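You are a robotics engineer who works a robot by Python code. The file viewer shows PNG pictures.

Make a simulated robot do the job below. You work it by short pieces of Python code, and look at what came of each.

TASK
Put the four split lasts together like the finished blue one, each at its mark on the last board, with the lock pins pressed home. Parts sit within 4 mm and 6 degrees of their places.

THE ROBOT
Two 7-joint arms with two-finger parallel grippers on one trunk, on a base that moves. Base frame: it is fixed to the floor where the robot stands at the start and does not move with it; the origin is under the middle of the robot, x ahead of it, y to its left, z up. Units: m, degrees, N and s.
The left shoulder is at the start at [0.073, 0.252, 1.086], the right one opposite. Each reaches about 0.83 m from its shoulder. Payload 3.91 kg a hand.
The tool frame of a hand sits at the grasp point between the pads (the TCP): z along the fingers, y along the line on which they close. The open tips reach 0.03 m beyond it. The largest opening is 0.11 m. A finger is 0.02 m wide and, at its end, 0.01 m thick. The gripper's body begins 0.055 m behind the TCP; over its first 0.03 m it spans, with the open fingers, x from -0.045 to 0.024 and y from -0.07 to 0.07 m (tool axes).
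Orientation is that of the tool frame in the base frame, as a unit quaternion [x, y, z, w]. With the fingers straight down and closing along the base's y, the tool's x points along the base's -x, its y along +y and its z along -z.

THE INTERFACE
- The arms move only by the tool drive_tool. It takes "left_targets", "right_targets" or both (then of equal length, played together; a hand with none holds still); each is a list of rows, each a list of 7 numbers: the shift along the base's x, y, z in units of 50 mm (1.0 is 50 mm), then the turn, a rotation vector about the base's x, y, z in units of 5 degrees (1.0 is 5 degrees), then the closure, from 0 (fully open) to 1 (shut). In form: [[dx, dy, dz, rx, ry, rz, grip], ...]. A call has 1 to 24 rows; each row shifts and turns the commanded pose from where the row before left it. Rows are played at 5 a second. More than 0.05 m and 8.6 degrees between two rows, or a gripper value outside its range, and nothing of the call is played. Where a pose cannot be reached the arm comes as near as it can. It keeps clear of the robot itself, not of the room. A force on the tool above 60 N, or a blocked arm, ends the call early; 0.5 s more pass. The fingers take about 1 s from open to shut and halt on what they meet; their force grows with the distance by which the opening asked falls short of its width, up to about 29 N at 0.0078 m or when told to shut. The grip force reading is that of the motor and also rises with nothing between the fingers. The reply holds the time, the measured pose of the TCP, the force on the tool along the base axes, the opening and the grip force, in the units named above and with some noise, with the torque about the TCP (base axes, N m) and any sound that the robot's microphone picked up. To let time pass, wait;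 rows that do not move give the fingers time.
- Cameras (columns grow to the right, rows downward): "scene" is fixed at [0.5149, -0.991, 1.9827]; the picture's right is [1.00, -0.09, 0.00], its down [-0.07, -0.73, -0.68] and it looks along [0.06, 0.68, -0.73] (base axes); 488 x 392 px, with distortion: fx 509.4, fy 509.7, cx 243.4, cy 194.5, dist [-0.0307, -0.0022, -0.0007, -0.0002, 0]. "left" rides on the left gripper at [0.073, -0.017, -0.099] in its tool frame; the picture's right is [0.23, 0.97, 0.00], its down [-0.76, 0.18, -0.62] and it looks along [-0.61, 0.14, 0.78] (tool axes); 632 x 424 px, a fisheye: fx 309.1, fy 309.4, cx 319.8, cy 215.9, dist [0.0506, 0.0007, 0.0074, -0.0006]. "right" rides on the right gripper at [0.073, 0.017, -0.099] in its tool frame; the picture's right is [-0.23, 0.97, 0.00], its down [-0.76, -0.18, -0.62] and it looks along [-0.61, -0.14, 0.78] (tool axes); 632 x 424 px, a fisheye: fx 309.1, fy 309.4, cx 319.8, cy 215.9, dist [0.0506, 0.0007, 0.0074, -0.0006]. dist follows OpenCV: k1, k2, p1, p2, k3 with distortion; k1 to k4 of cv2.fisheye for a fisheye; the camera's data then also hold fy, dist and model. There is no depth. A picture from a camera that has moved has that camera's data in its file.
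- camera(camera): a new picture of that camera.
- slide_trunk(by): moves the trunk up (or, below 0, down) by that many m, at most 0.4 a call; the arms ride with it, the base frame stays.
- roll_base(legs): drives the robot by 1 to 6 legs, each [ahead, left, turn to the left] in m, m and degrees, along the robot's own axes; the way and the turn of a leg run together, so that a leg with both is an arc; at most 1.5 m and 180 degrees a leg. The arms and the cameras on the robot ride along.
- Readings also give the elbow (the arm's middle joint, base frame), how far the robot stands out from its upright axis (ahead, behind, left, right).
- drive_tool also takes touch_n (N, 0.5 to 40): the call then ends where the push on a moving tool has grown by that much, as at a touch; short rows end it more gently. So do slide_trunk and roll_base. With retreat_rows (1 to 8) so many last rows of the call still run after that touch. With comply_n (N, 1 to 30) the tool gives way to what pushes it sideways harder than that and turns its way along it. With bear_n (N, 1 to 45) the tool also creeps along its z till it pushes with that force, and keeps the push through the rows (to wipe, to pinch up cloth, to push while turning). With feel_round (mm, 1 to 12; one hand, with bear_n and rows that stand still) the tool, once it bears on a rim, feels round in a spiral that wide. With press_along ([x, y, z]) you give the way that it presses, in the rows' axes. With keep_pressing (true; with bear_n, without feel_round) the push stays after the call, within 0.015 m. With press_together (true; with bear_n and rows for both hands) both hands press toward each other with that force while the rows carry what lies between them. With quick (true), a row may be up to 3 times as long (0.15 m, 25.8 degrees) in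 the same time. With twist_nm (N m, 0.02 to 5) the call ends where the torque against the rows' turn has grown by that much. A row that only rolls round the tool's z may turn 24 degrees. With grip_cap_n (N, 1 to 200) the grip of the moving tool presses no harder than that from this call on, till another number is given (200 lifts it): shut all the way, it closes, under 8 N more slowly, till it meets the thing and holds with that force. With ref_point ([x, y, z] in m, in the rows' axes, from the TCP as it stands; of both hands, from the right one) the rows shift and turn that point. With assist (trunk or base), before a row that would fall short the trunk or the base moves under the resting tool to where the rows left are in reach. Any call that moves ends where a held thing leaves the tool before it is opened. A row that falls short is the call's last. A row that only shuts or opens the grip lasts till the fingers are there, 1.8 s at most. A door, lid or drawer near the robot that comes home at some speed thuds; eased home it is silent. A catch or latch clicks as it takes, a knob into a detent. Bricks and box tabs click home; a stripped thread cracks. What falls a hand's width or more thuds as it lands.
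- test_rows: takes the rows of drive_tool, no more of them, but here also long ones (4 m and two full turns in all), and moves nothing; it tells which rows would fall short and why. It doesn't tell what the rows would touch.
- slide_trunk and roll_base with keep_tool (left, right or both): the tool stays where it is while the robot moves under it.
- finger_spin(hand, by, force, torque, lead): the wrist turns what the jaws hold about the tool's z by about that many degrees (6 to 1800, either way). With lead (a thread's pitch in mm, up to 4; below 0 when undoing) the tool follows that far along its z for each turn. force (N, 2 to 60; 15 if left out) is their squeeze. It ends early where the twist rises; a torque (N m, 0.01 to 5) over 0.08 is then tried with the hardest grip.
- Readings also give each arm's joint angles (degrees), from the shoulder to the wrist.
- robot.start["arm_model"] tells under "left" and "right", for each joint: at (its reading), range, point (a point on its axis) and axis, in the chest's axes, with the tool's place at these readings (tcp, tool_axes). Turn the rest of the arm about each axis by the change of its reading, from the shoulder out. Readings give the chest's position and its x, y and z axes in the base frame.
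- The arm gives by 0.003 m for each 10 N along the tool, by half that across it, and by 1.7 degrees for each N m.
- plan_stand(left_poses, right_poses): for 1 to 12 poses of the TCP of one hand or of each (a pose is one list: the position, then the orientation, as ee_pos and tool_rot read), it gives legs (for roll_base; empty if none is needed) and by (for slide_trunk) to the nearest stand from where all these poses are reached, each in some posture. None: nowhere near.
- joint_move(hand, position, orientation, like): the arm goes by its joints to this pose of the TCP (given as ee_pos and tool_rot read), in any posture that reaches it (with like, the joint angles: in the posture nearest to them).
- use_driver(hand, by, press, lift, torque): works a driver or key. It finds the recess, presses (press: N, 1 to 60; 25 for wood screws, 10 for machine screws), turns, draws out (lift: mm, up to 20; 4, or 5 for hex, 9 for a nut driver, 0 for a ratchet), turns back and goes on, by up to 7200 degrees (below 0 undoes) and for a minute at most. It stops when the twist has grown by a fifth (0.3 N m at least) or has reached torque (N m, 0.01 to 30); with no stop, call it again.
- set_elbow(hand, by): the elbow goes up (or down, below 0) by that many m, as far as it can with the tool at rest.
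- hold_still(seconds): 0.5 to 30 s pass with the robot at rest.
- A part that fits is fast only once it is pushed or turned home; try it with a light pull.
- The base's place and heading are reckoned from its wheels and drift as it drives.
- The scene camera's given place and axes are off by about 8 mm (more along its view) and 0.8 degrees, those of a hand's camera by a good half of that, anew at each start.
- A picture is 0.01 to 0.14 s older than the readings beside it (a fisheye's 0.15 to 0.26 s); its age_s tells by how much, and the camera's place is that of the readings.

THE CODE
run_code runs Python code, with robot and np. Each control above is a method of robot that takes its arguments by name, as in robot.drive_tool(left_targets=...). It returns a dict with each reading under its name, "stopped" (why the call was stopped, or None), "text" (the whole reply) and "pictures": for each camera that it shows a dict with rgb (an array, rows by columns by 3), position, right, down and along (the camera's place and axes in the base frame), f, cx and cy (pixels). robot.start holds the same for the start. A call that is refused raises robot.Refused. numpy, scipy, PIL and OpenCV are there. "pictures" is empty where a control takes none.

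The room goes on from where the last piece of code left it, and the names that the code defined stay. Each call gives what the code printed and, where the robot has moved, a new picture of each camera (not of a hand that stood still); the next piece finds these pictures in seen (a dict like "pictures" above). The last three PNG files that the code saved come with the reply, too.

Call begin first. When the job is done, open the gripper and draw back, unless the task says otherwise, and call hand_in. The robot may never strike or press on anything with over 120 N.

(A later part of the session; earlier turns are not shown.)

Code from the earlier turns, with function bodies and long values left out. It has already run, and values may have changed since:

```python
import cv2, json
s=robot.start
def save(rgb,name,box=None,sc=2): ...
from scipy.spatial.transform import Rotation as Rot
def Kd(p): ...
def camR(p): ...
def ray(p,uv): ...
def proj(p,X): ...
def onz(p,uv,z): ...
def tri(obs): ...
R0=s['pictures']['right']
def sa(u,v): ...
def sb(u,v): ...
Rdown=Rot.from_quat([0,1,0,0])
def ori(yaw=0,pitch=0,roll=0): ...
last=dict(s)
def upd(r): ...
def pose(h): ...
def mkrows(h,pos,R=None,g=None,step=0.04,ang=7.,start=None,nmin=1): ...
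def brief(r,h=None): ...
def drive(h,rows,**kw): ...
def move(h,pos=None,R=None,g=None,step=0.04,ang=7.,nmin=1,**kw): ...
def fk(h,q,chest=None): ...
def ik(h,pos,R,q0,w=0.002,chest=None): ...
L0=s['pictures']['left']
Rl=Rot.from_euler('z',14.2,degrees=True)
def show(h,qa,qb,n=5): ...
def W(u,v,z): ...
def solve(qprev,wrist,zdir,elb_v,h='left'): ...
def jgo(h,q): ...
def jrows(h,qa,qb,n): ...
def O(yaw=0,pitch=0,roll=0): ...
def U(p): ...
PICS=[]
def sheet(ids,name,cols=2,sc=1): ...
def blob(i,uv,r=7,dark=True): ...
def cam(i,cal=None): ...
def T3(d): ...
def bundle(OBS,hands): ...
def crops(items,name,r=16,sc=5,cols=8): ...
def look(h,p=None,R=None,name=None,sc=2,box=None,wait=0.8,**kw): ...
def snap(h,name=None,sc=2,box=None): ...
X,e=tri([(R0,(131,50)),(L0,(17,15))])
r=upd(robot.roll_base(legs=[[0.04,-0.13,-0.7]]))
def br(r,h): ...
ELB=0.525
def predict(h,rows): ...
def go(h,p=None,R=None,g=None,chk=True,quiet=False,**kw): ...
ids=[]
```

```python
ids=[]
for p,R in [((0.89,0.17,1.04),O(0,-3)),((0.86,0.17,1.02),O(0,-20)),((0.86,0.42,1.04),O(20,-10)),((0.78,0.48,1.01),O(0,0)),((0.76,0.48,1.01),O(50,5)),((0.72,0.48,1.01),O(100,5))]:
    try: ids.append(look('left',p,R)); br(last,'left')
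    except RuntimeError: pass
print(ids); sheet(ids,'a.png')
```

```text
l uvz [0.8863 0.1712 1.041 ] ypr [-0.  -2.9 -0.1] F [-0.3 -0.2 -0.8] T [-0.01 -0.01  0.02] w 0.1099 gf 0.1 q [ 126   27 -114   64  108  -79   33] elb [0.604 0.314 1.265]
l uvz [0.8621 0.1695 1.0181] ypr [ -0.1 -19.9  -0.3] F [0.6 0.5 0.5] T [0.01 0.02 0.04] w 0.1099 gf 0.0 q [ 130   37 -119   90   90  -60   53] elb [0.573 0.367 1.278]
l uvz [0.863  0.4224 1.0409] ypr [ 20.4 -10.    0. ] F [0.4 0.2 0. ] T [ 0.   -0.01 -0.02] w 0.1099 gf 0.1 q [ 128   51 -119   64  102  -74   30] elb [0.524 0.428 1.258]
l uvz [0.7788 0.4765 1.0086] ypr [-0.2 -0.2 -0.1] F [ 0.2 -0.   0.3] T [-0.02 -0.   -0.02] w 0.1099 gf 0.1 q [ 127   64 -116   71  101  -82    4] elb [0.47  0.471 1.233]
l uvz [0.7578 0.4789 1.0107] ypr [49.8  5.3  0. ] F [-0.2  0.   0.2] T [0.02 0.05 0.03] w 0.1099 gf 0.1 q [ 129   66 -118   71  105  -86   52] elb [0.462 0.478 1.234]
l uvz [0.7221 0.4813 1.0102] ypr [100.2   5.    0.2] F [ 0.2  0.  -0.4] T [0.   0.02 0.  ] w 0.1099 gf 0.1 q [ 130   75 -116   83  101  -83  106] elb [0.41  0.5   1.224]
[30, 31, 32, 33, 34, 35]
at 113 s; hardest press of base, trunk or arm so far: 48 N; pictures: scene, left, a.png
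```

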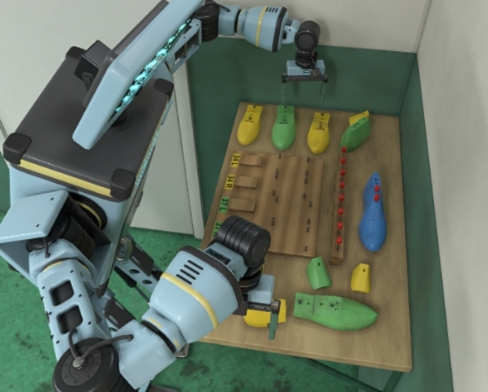

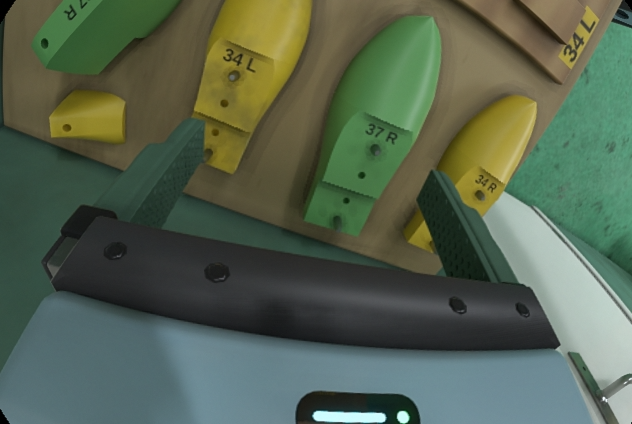

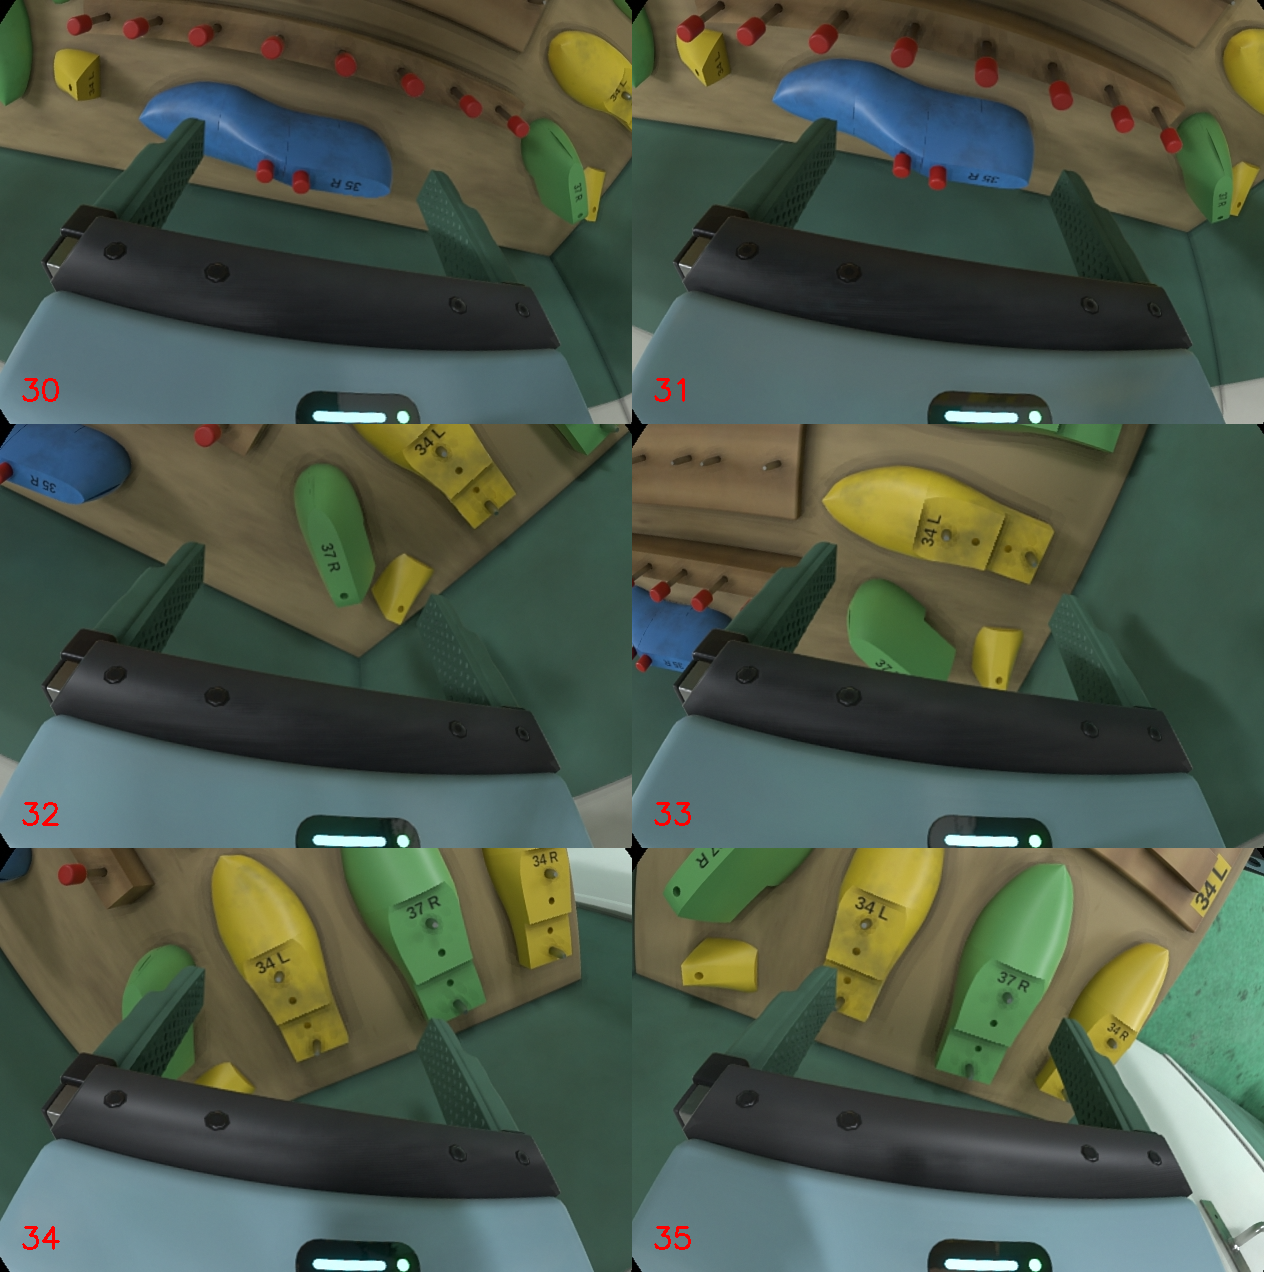

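```python
save(PICS[31]['rgb'],'a.png',(120,30,430,210),4)
save(PICS[30]['rgb'],'b.png',(120,40,430,220),4)
ids=[]
for p,R in [((0.74,0.44,1.02),O(150,0)),((0.70,0.47,1.02),O(-40,5)),((0.76,0.46,1.02),O(-85,10)),((0.80,0.44,1.02),O(-130,0))]:
    try: ids.append(look('left',p,R)); br(last,'left')
    except RuntimeError: pass
print(ids); sheet(ids,'c.png')
```

```text
l uvz [0.7403 0.4407 1.0188] ypr [149.9  -0.1   0. ] F [-0.1 -0.7  0. ] T [0.01 0.   0.01] w 0.1099 gf 0.0 q [ 130   71 -114   87   97  -86  165] elb [0.435 0.49  1.231]
l uvz [0.7412 0.4479 1.02  ] ypr [162.4  -0.4   0.6] F [-0.2 -0.7 -0.6] T [0.07 0.04 0.03] w 0.1099 gf 0.1 q [ 151   63 -147   85  111  -74  172] elb [0.446 0.472 1.292]
NOT MOVED: left hand would fall short: row 1, 2, 3, 4, 5, 6, 7, 8, 9, 10, 11, 12, 13, 14, 15, 16, 17 (row 1: joint 3, 7 at its end (1 is at the shoulder); short by 0.001 m and 6.0 degrees; another posture of the arm reaches the last pose; with assist the robot looks for a place from which the rows are in reach)
NOT MOVED: left hand would fall short: row 1, 2, 3, 4, 5, 6, 7, 8, 9, 10 (row 1: joint 3, 7 at its end (1 is at the shoulder); short by 0.005 m and 6.0 degrees; another posture of the arm reaches the last pose; with assist the robot looks for a place from which the rows are in reach)
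[36, 37]
at 123 s; hardest press of base, trunk or arm so far: 48 N; pictures: scene, left, a.png, b.png, c.png
```

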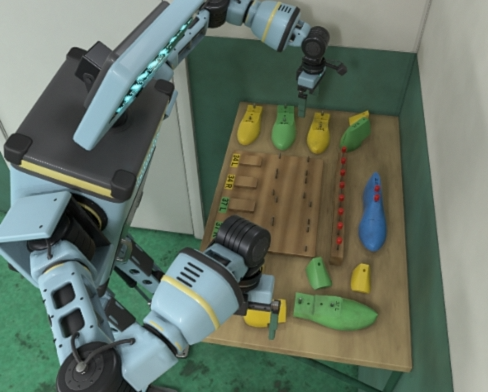

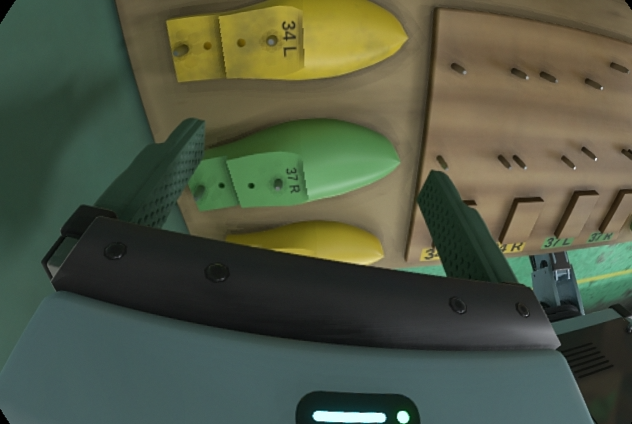

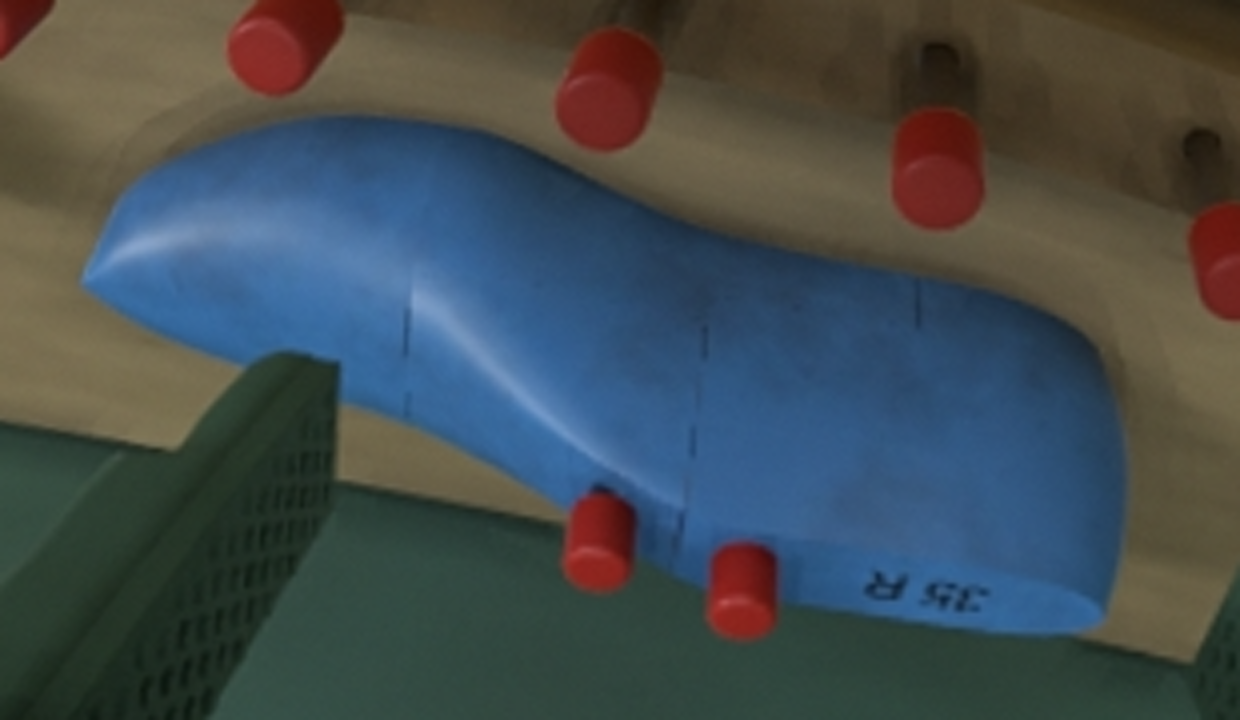

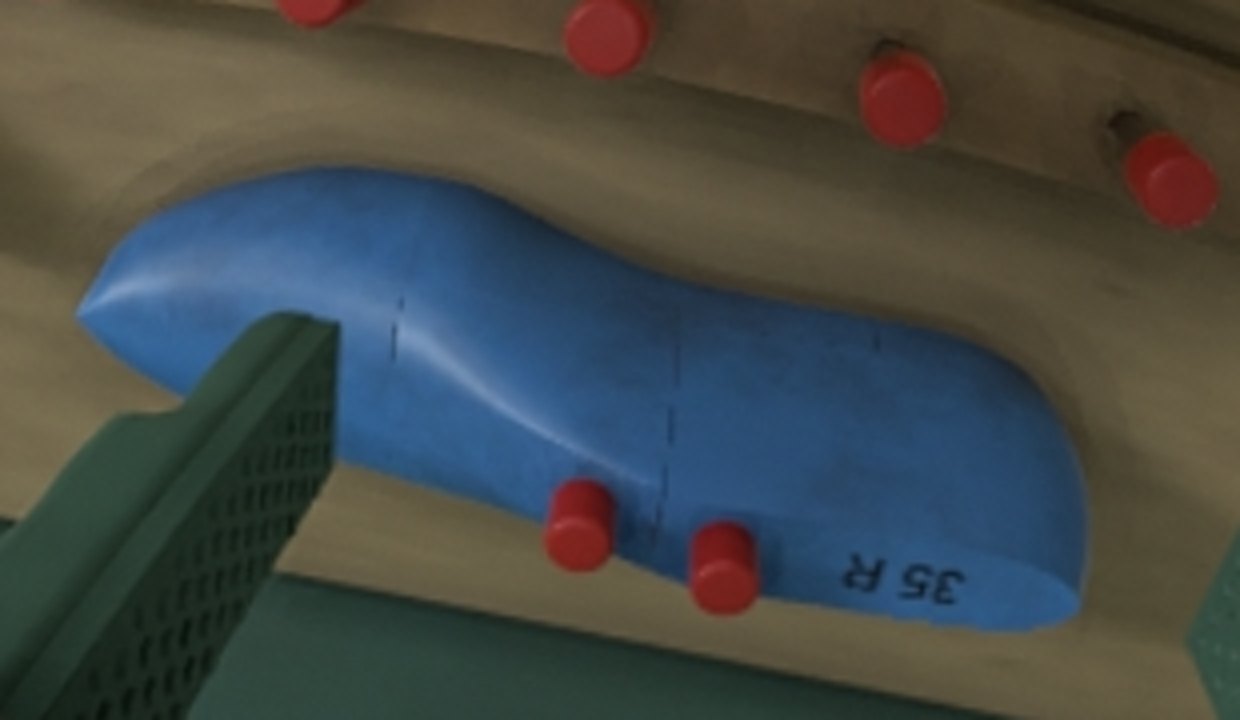

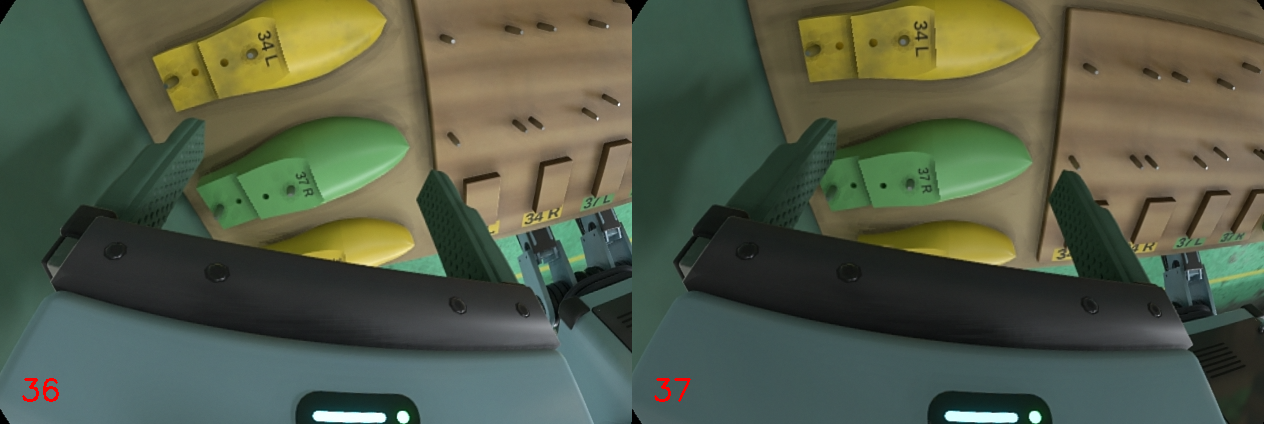

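```python
def yawof(R): 
    x=(Rl*R).as_matrix()[:,1]; return np.degrees(np.arctan2(-x[0],x[1]))
_mk=mkrows
def mkrows(h,pos,R=None,g=None,step=0.04,ang=7.,start=None,nmin=1):
    p0,R0_=pose(h)
    if R is not None:
        dy=(yawof(R)-yawof(R0_)+180)%360-180
        q7=last[h+'_joint angles'][6]; sg=1 if h=='left' else -1
        if abs(q7+sg*dy)>175 and abs(dy)>60: dy-=360*np.sign(dy)
        if abs(dy)>120:
            pos=p0 if pos is None else np.array(pos)
            Rm=Rot.from_euler('z',dy/2,degrees=True)*R0_; pm=(p0+pos)/2
            return _mk(h,pm,Rm,g,step,8.2)+_mk(h,pos,R,g,step,8.2,start=(pm,Rm))
    return _mk(h,pos,R,g,step,ang,nmin=nmin)
def testrows(h,rows):
    if len(rows)>24:
        rr=[]
        for i in range(0,len(rows),3):
            c=np.array(rows[i:i+3]); R=Rot.identity()
            for x in c: R=Rot.from_rotvec(np.radians(x[3:6]*5))*R
            rr.append(list(c[:,:3].sum(0))+list(np.degrees(R.as_rotvec())/5)+[c[-1,6]])
        rows=rr
    return robot.test_rows(**{h+'_targets':[list(map(float,x)) for x in rows]})['text']
def run(h,rows,chk=True,quiet=False,**kw):
    if chk:
        t=testrows(h,rows)
        if 'every row' not in t: print('NOT MOVED:',t); raise RuntimeError('reach')
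    pieces=[rows[i:i+24] for i in range(0,len(rows),24)]; near=False
    if h=='left' and chk:
        e0=U(last['left_elbow'])[1]; ev=max(o[0][1] for o in predict(h,rows))
        if ev>ELB and ev>e0+0.002: print('NOT MOVED: elbow would be at',ev); raise RuntimeError('elbow')
        near=ev>0.47 and len(rows)>4 and not kw
        if near: pieces=[rows[i:i+4] for i in range(0,len(rows),4)]
    for pc in pieces:
        if near:
            ev=max(o[0][1] for o in predict(h,pc)); e0=U(last['left_elbow'])[1]
            if ev>ELB and ev>e0+0.002: print('HALTED: elbow would be at',ev); raise RuntimeError('elbow')
        r=drive(h,pc,**kw)
        bad='out of reach' in r['text'] or 'leant' in r['text']
        if r['stopped'] or bad: break
    if not quiet or r['stopped'] or bad: br(r,h)
    if bad or (r['stopped'] and not kw): raise RuntimeError('stopped')
    return r
def go(h,p=None,R=None,g=None,chk=True,quiet=False,**kw):
    rows=mkrows(h,None if p is None else W(*p),R,g,kw.pop('step',0.04),kw.pop('ang',7.),nmin=kw.pop('nmin',1))
    return run(h,rows,chk,quiet,**kw)
ids=[]
for p,R in [((0.70,0.47,1.02),O(20,5)),((0.70,0.47,1.02),O(-40,5)),((0.76,0.46,1.02),O(-85,10)),((0.80,0.44,1.02),O(-130,0))]:
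    try: ids.append(look('left',p,R)); br(last,'left')
    except RuntimeError: break
print(ids); sheet(ids,'c.png')
```

```text
l uvz [0.6986 0.4702 1.0204] ypr [20.1  5.3  0.3] F [-0.4 -0.3 -0.1] T [-0.01  0.03  0.02] w 0.1099 gf 0.2 q [ 134   75 -119   87   99  -90   30] elb [0.411 0.5   1.234]
l uvz [0.7009 0.4706 1.0205] ypr [-39.8   4.7  -0.1] F [ 1.1 -0.2  0. ] T [0.01 0.   0.  ] w 0.1099 gf 0.0 q [ 134   75 -120   90   94  -89  -27] elb [0.408 0.501 1.235]
l uvz [0.7609 0.4612 1.0205] ypr [-84.9  10.3  -0.3] F [-0.3  0.2 -0.6] T [ 0.02 -0.01  0.  ] w 0.1099 gf 0.1 q [ 129   66 -116   83   90  -87  -69] elb [0.46  0.479 1.24 ]
l uvz [0.8004 0.4396 1.0194] ypr [-130.2   -0.2    0.2] F [0.4 0.  0.5] T [0.   0.02 0.  ] w 0.1099 gf 0.0 q [ 123   60 -110   70  100  -84 -121] elb [0.493 0.458 1.233]
[38, 39, 40, 41]
at 139 s; hardest press of base, trunk or arm so far: 48 N; pictures: scene, left, c.png
```

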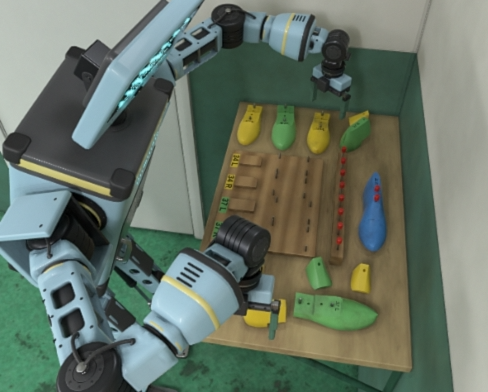

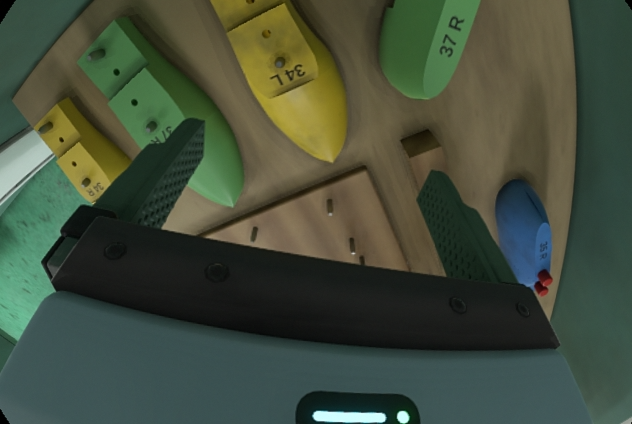

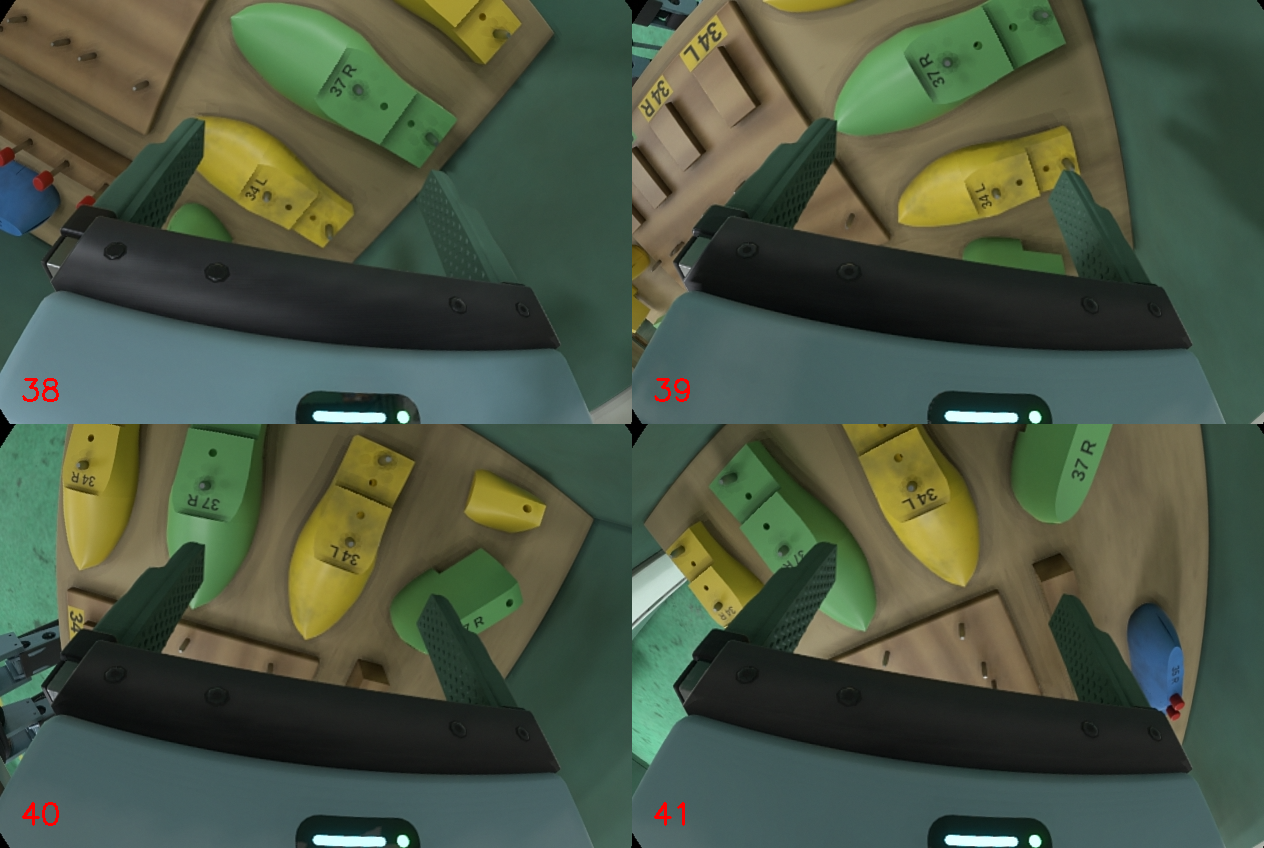

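```python
OL={'f34Lf':{32:(459,46),33:(344,117),34:(293,152),35:(224,103),36:(224,62),37:(241,43),38:(290,207),39:(387,182),40:(361,91),41:(267,34),29:(548,135)},
'f34Lr':{32:(479,72),33:(376,125),34:(305,179),35:(215,131),36:(195,72),37:(207,46),38:(312,219),39:(414,172),40:(373,58)},
'f37Rf':{34:(441,105),35:(361,175),36:(266,197),37:(251,186),38:(384,105),39:(346,46),40:(213,29),41:(134,102),26:(578,149)},
'f37Rr':{34:(450,134),35:(346,200),36:(238,203),37:(221,186),38:(411,123),39:(381,28),41:(116,72)},
'f34Rf':{34:(552,52),40:(91,14),26:(604,40),25:(566,143)},
'f34Rr':{34:(550,82),38:(482,16),41:(61,140)},
'h37R':{32:(344,171),35:(44,44),40:(509,179)},
'cD':{32:(401,184),33:(367,256),35:(67,128),40:(527,85),29:(521,251)}}
for k in OL:
    for i in OL[k]: OL[k][i]=blob(i,OL[k][i],6)
bundle(OL,['left'])
for k in OL: print(k,*T3(OL[k]))
crops([(i,uv,k,proj(cam(i),T3(OL[k])[0])[0]) for k in OL for i,uv in OL[k].items()],'a.png')
```

```text
left [ 0.6833  5.9413 -1.552 ] [-0.2377  0.4964 -0.3024]
rms 1.6065908036001229
f34Lf [0.788  0.5015 0.8867] [[0.9, -0.4], [-3.3, -0.3], [-0.8, -0.3], [0.7, 0.5], [-2.0, -0.2], [0.2, 0.5], [0.4, -0.1], [-0.1, -0.1], [-0.1, -1.2], [0.7, -0.4], [0.1, 0.3]]
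f34Lr [0.7892 0.5292 0.8802] [[0.8, -0.5], [-3.1, -0.6], [-0.3, 0.3], [0.8, 0.4], [-1.7, -0.1], [0.4, 0.4], [0.4, -0.1], [-0.2, -0.2], [1.7, -1.0]]
f37Rf [0.6668 0.5139 0.8979] [[0.4, 1.8], [0.3, 2.9], [-2.4, 2.9], [-0.4, 3.2], [-0.5, 3.6], [1.0, 4.4], [-1.3, 0.1], [-1.5, 2.4], [-9.3, -2.5]]
f37Rr [0.6631 0.5455 0.8831] [[-0.4, -0.4], [0.6, 0.6], [-1.1, -0.0], [0.6, 0.4], [-0.1, -0.1], [0.2, 0.0], [0.7, -0.2]]
f34Rf [0.5536 0.5093 0.8877] [[-0.1, -0.3], [-0.5, -0.5], [-0.7, -0.3], [0.3, 0.6]]
f34Rr [0.5552 0.5369 0.8821] [[0.5, -0.2], [0.3, 0.4], [0.5, -0.1]]
h37R [0.9235 0.4852 0.9274] [[0.2, -0.2], [0.5, -0.1], [0.7, 0.2]]
cD [0.924  0.5658 0.8926] [[3.3, 0.2], [-2.3, 1.0], [0.6, 1.6], [1.0, 0.3], [-2.2, -0.6]]
at 139 s; hardest press of base, trunk or arm so far: 48 N; pictures: a.png
```

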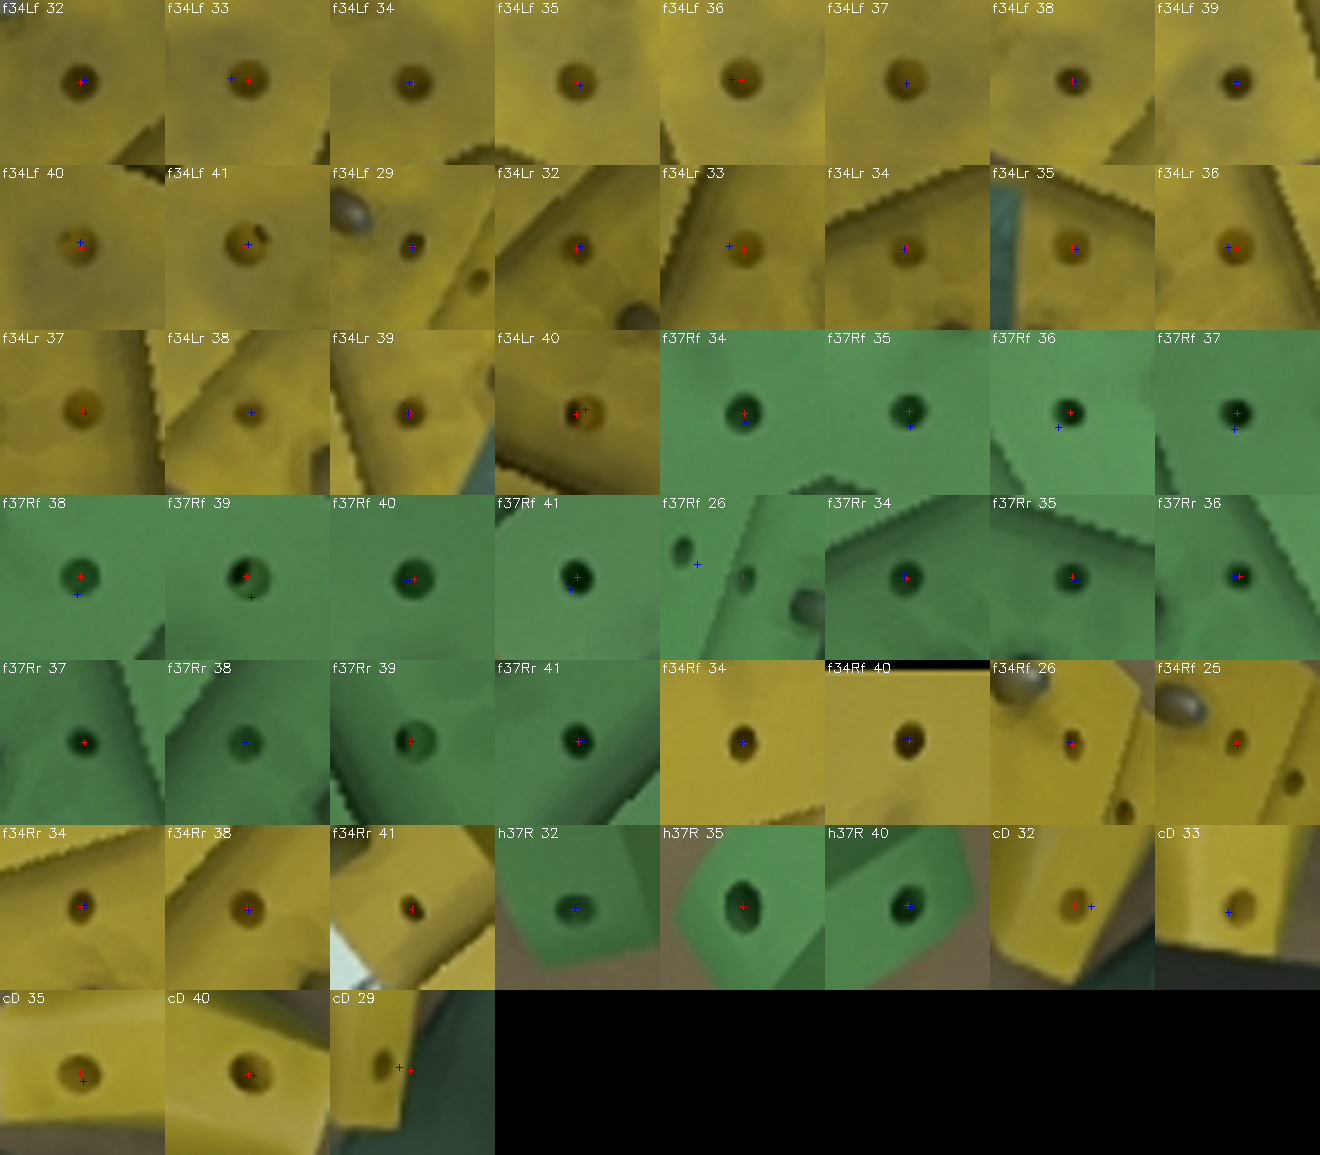

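```python
OL['f37Rr'][26]=OL['f37Rf'].pop(26); OL['cD'].pop(29); OL['f34Lr'].pop(40); OL['f37Rf'].pop(39); OL['f37Rr'].pop(39)
bundle(OL,['left'])
X=T3(OL['f34Lf'])[0]
def test():
    for n in range(4):
        upd(robot.hold_still(seconds=0.6)); j=snap('left'); pr=proj(cam(j),X)[0]; b=blob(j,pr,6)
        print(U(last['left_ee_pos']).round(4),cam(j)['position'].round(4),np.round(b,2),(pr-b).round(2),U(last['chest position']).round(4)); PICS.pop()
go('left',(0.80,0.40,1.02),O(-40,0),quiet=True)
go('left',(0.78,0.47,1.01),O(0,0),quiet=True); test()
go('left',(0.76,0.49,1.01),O(30,0),quiet=True)
go('left',(0.78,0.47,1.01),O(0,0),quiet=True); test()
```

```text
left [-0.1453  5.5642 -2.2106] [-0.3865  0.6171 -0.2061]
rms 0.7362856565987036
[0.7787 0.4681 1.0082] [0.7072 0.4529 1.1116] [355.31 120.75] [-0.22  1.91] [ 0.2834 -0.066   1.2037]
[0.7787 0.4681 1.0082] [0.7071 0.453  1.1116] [355.21 120.78] [-0.25  1.89] [ 0.2834 -0.0661  1.2037]
[0.7787 0.4681 1.0082] [0.7072 0.4529 1.1116] [355.3  120.77] [-0.19  1.93] [ 0.2834 -0.0661  1.2037]
[0.7787 0.4681 1.0082] [0.7072 0.4529 1.1115] [355.31 120.76] [-0.19  1.99] [ 0.2834 -0.0661  1.2037]
[0.7801 0.4714 1.0097] [0.7101 0.4569 1.1137] [349.35 117.88] [-0.42  0.23] [ 0.285  -0.0666  1.2036]
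[0.7801 0.4715 1.0097] [0.71   0.457  1.1137] [349.22 118.06] [-0.44  0.18] [ 0.285  -0.0666  1.2036]
[0.7801 0.4716 1.0097] [0.71   0.457  1.1137] [349.19 118.06] [-0.41  0.16] [ 0.285  -0.0666  1.2036]
[0.7801 0.4715 1.0097] [0.7101 0.457  1.1137] [349.25 118.  ] [-0.48  0.11] [ 0.285  -0.0666  1.2036]
at 153 s; hardest press of base, trunk or arm so far: 48 N; pictures: scene, left
```

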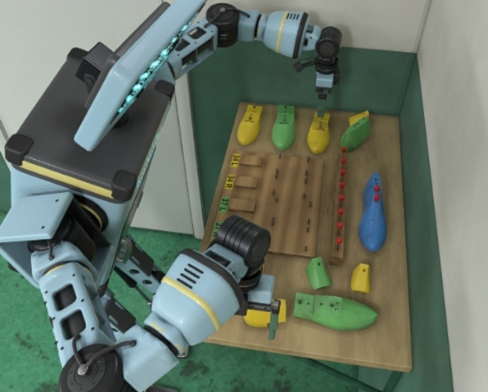

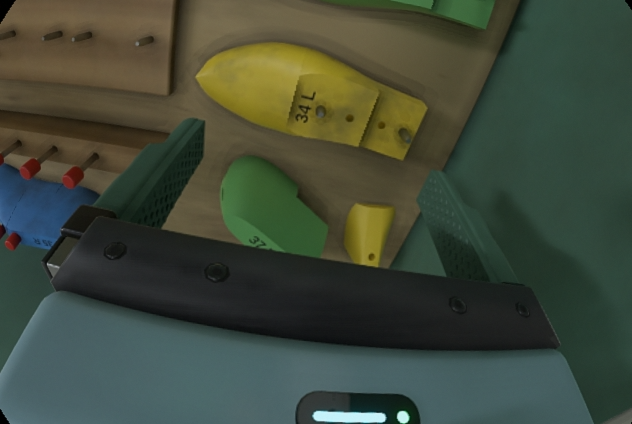

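```python
print('farleft',T3({32:(358,232),40:(593,95),30:(549,256),35:(3,125)}))
print('nearleft',T3({38:(552,33),41:(13,99),34:(580,130),25:(608,119)}))
print('nearright s0',T3({15:(250,270),16:(281,238),19:(170,58),23:(202,79)}))
print('farright s0',T3({17:(613,221),23:(615,24),18:(562,243)}))
print('board fl',T3({26:(373,234),29:(396,94),33:(165,94),37:(436,8),38:(147,133),41:(364,167),40:(320,236)}))
def ortho(i,z,u0,u1,v0,v1,res=0.0004):
    # top view: picture up = +u, picture left = +v
    us=np.arange(u1,u0,-res); vs=np.arange(v1,v0,-res); Vv,Uu=np.meshgrid(vs,us)
    X=np.c_[Uu.ravel(),Vv.ravel(),np.full(Uu.size,z)]
    c=cam(i); uv=proj(c,X).astype(np.float32).reshape(len(us),len(vs),2)
    return cv2.remap(c['rgb'],uv[...,0],uv[...,1],cv2.INTER_CUBIC)
def grid(im,u1,v1,res,step=0.02):
    im=im.copy(); H,Wd=im.shape[:2]; ov=im.copy()
    for u in np.arange(np.floor(u1/step)*step,u1-H*res,-step):
        y=int(round((u1-u)/res)); cv2.line(ov,(0,y),(Wd,y),(255,255,255),1); cv2.putText(im,f'{u*1000:.0f}',(0,y-2),0,.4,(255,255,255),1); cv2.putText(ov,f'{u*1000:.0f}',(0,y-2),0,.4,(255,255,255),1)
    for v in np.arange(np.floor(v1/step)*step,v1-Wd*res,-step):
        x=int(round((v1-v)/res)); cv2.line(ov,(x,0),(x,H),(255,255,255),1); cv2.putText(im,f'{v*1000:.0f}',(x+2,12),0,.4,(255,255,255),1); cv2.putText(ov,f'{v*1000:.0f}',(x+2,12),0,.4,(255,255,255),1)
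    return cv2.addWeighted(im,.75,ov,.25,0)
def sweep(ids,u0,u1,v0,v1,zs):
    out=[]
    for z in zs:
        A=[]
        for i in ids:
            g=ortho(i,z,u0,u1,v0,v1,0.0005).astype(np.float32).mean(2); g=g-cv2.GaussianBlur(g,(0,0),8); A.append(g.ravel()/np.linalg.norm(g))
        A=np.array(A); C=A@A.T; out.append((C.sum()-len(ids))/(len(ids)*(len(ids)-1)))
    k=int(np.argmax(out)); return round(zs[k],4),round(out[k],2)
print('label34L',sweep([24,25,35,39],0.515,0.545,0.30,0.375,np.arange(.85,.885,.001)))
print('label37L',sweep([24,25,36],0.515,0.545,0.11,0.185,np.arange(.85,.885,.001)))
```

```text
farleft (array([1.0511, 0.6104, 0.8553]), [[0.9, 0.4], [1.1, 0.4], [-0.2, -0.5], [0.4, -1.0]])
nearleft (array([0.4968, 0.6194, 0.8512]), [[0.7, -0.1], [-0.3, -0.3], [-0.5, -0.9], [0.0, 0.4]])
nearright s0 (array([ 0.483 , -0.2925,  0.8477]), [[1.2, 2.5], [0.4, -1.0], [0.1, -0.8], [-0.7, -1.4]])
farright s0 (array([ 0.5697, -0.0827,  1.2533]), [[-1342.4, 97.8], [-1767.7, 568.8], [-1746.8, 186.8]])
board fl (array([0.8047, 0.3509, 0.8635]), [[-2.2, -0.4], [0.6, 0.6], [-1.8, 0.4], [-0.9, 1.6], [1.3, 2.1], [0.3, 0.4], [-0.8, -0.9]])
label34L (np.float64(0.866), np.float32(0.68))
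label37L (np.float64(0.867), np.float32(0.43))
at 153 s; hardest press of base, trunk or arm so far: 48 N; pictures: none, as the robot has not moved
```

```python
go('left',(0.74,0.30,1.03),O(0),g=0.97,quiet=True)
go('left',(0.72,0.12,0.96),O(0),quiet=True)
i=look('left',(0.72,0.12,0.915),O(0),'a.png')
r=go('left',(0.72,0.12,0.885),O(0),step=0.002,touch_n=3.0)
r=upd(robot.hold_still(seconds=0.6)); br(r,'left'); print(r['left_mean force'])
go('left',(0.72,0.12,0.96),O(0))
```

```text
l uvz [0.7226 0.1211 0.8919] ypr [-0.2 -0.3 -0.2] F [-0.8  0.2  0.6] T [ 0.03 -0.    0.  ] w 0.0027 gf 0.1 q [ 114   38 -116  105   87  -67   67] elb [0.58  0.37  1.204]
STOPPED stopped in row 13 (left hand): the force on the tool changed by as much as was asked; the commanded pose now lies on the row's line, as far along as the tool got
  >> stopped in row 13 (left hand): the force on the tool changed by as much as was asked; the commanded pose now lies on the row's line, as far along as the tool got
l uvz [0.7206 0.1217 0.892 ] ypr [-0.  -0.4 -0.2] F [ 0.5 -0.2 -0.3] T [-0.01  0.02  0.  ] w 0.0027 gf 0.0 q [ 114   38 -116  105   87  -67   67] elb [0.58  0.37  1.204]
[-0.02, 0.13, 0.06]
l uvz [0.7178 0.1187 0.9582] ypr [0.3 0.2 0.3] F [0.2 0.4 0.3] T [0.   0.02 0.  ] w 0.0027 gf 0.1 q [ 120   40 -111  109   93  -74   67] elb [0.574 0.378 1.231]
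at 163 s; hardest press of base, trunk or arm so far: 48 N; pictures: scene, left, a.png
```

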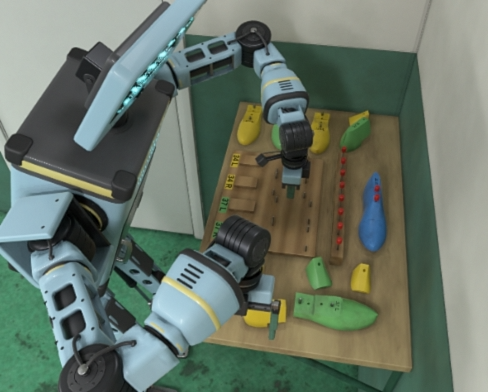

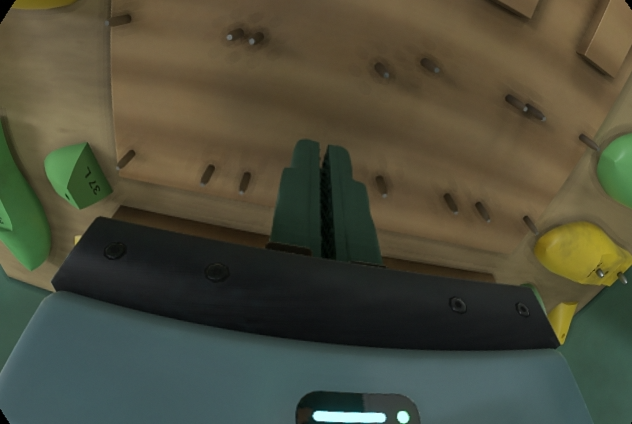

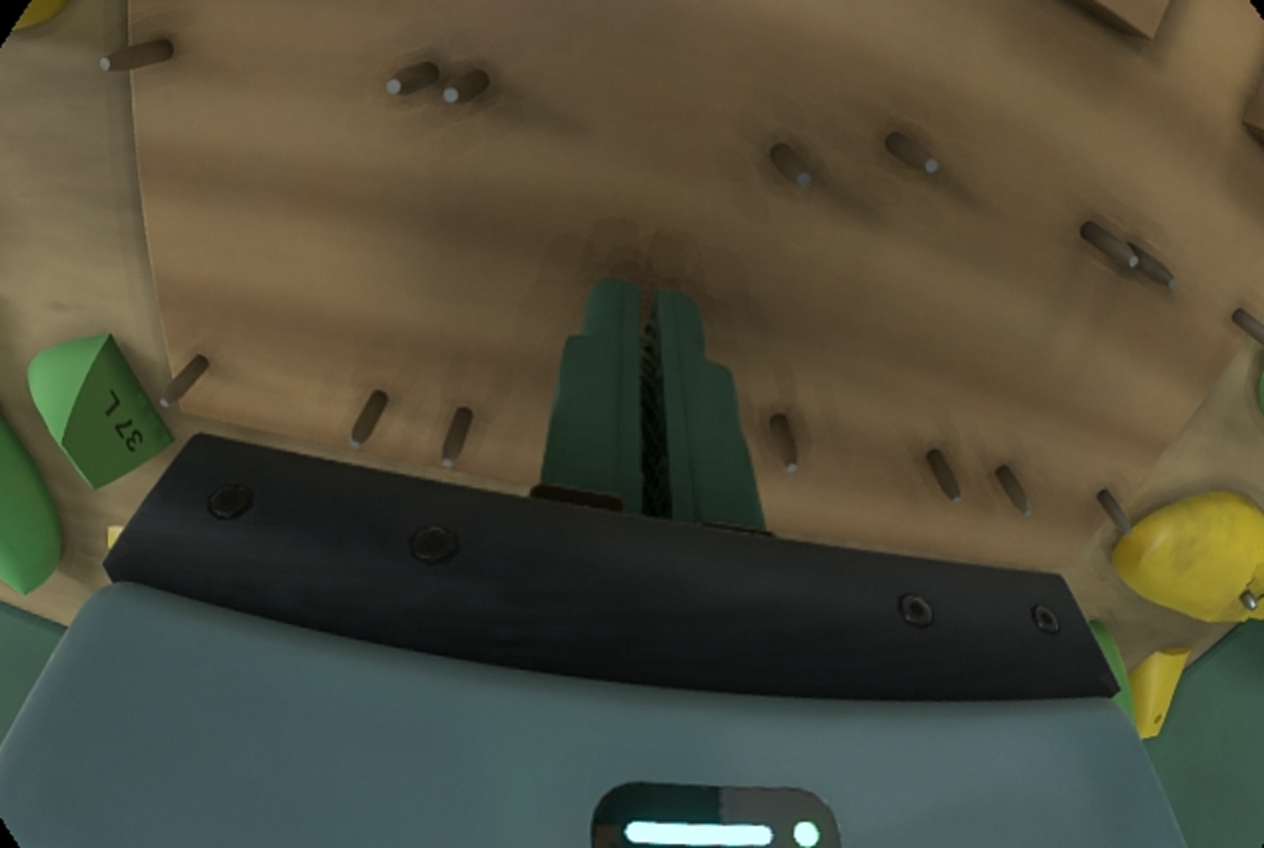

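```python
ids=[]
for p,R in [((0.70,0.06,0.96),O(0,22)),((0.76,0.06,0.98),O(0,20)),((0.76,0.17,0.98),O(0,20)),((0.76,0.28,0.98),O(0,20)),((0.70,0.28,0.96),O(0,22)),((0.70,0.17,0.96),O(0,22)),((0.72,0.17,0.98),O(-90,15)),((0.72,0.08,0.98),O(-90,15)),((0.72,0.22,0.98),O(90,10)),((0.72,0.32,0.98),O(90,10))]:
    try: ids.append(look('left',p,R,g=0))
    except RuntimeError: pass
print(ids); sheet(ids[:6],'a.png'); sheet(ids[6:],'b.png')
```

```text
[43, 44, 45, 46, 47, 48, 49, 50, 51, 52]
at 187 s; hardest press of base, trunk or arm so far: 48 N; pictures: scene, left, a.png, b.png
```

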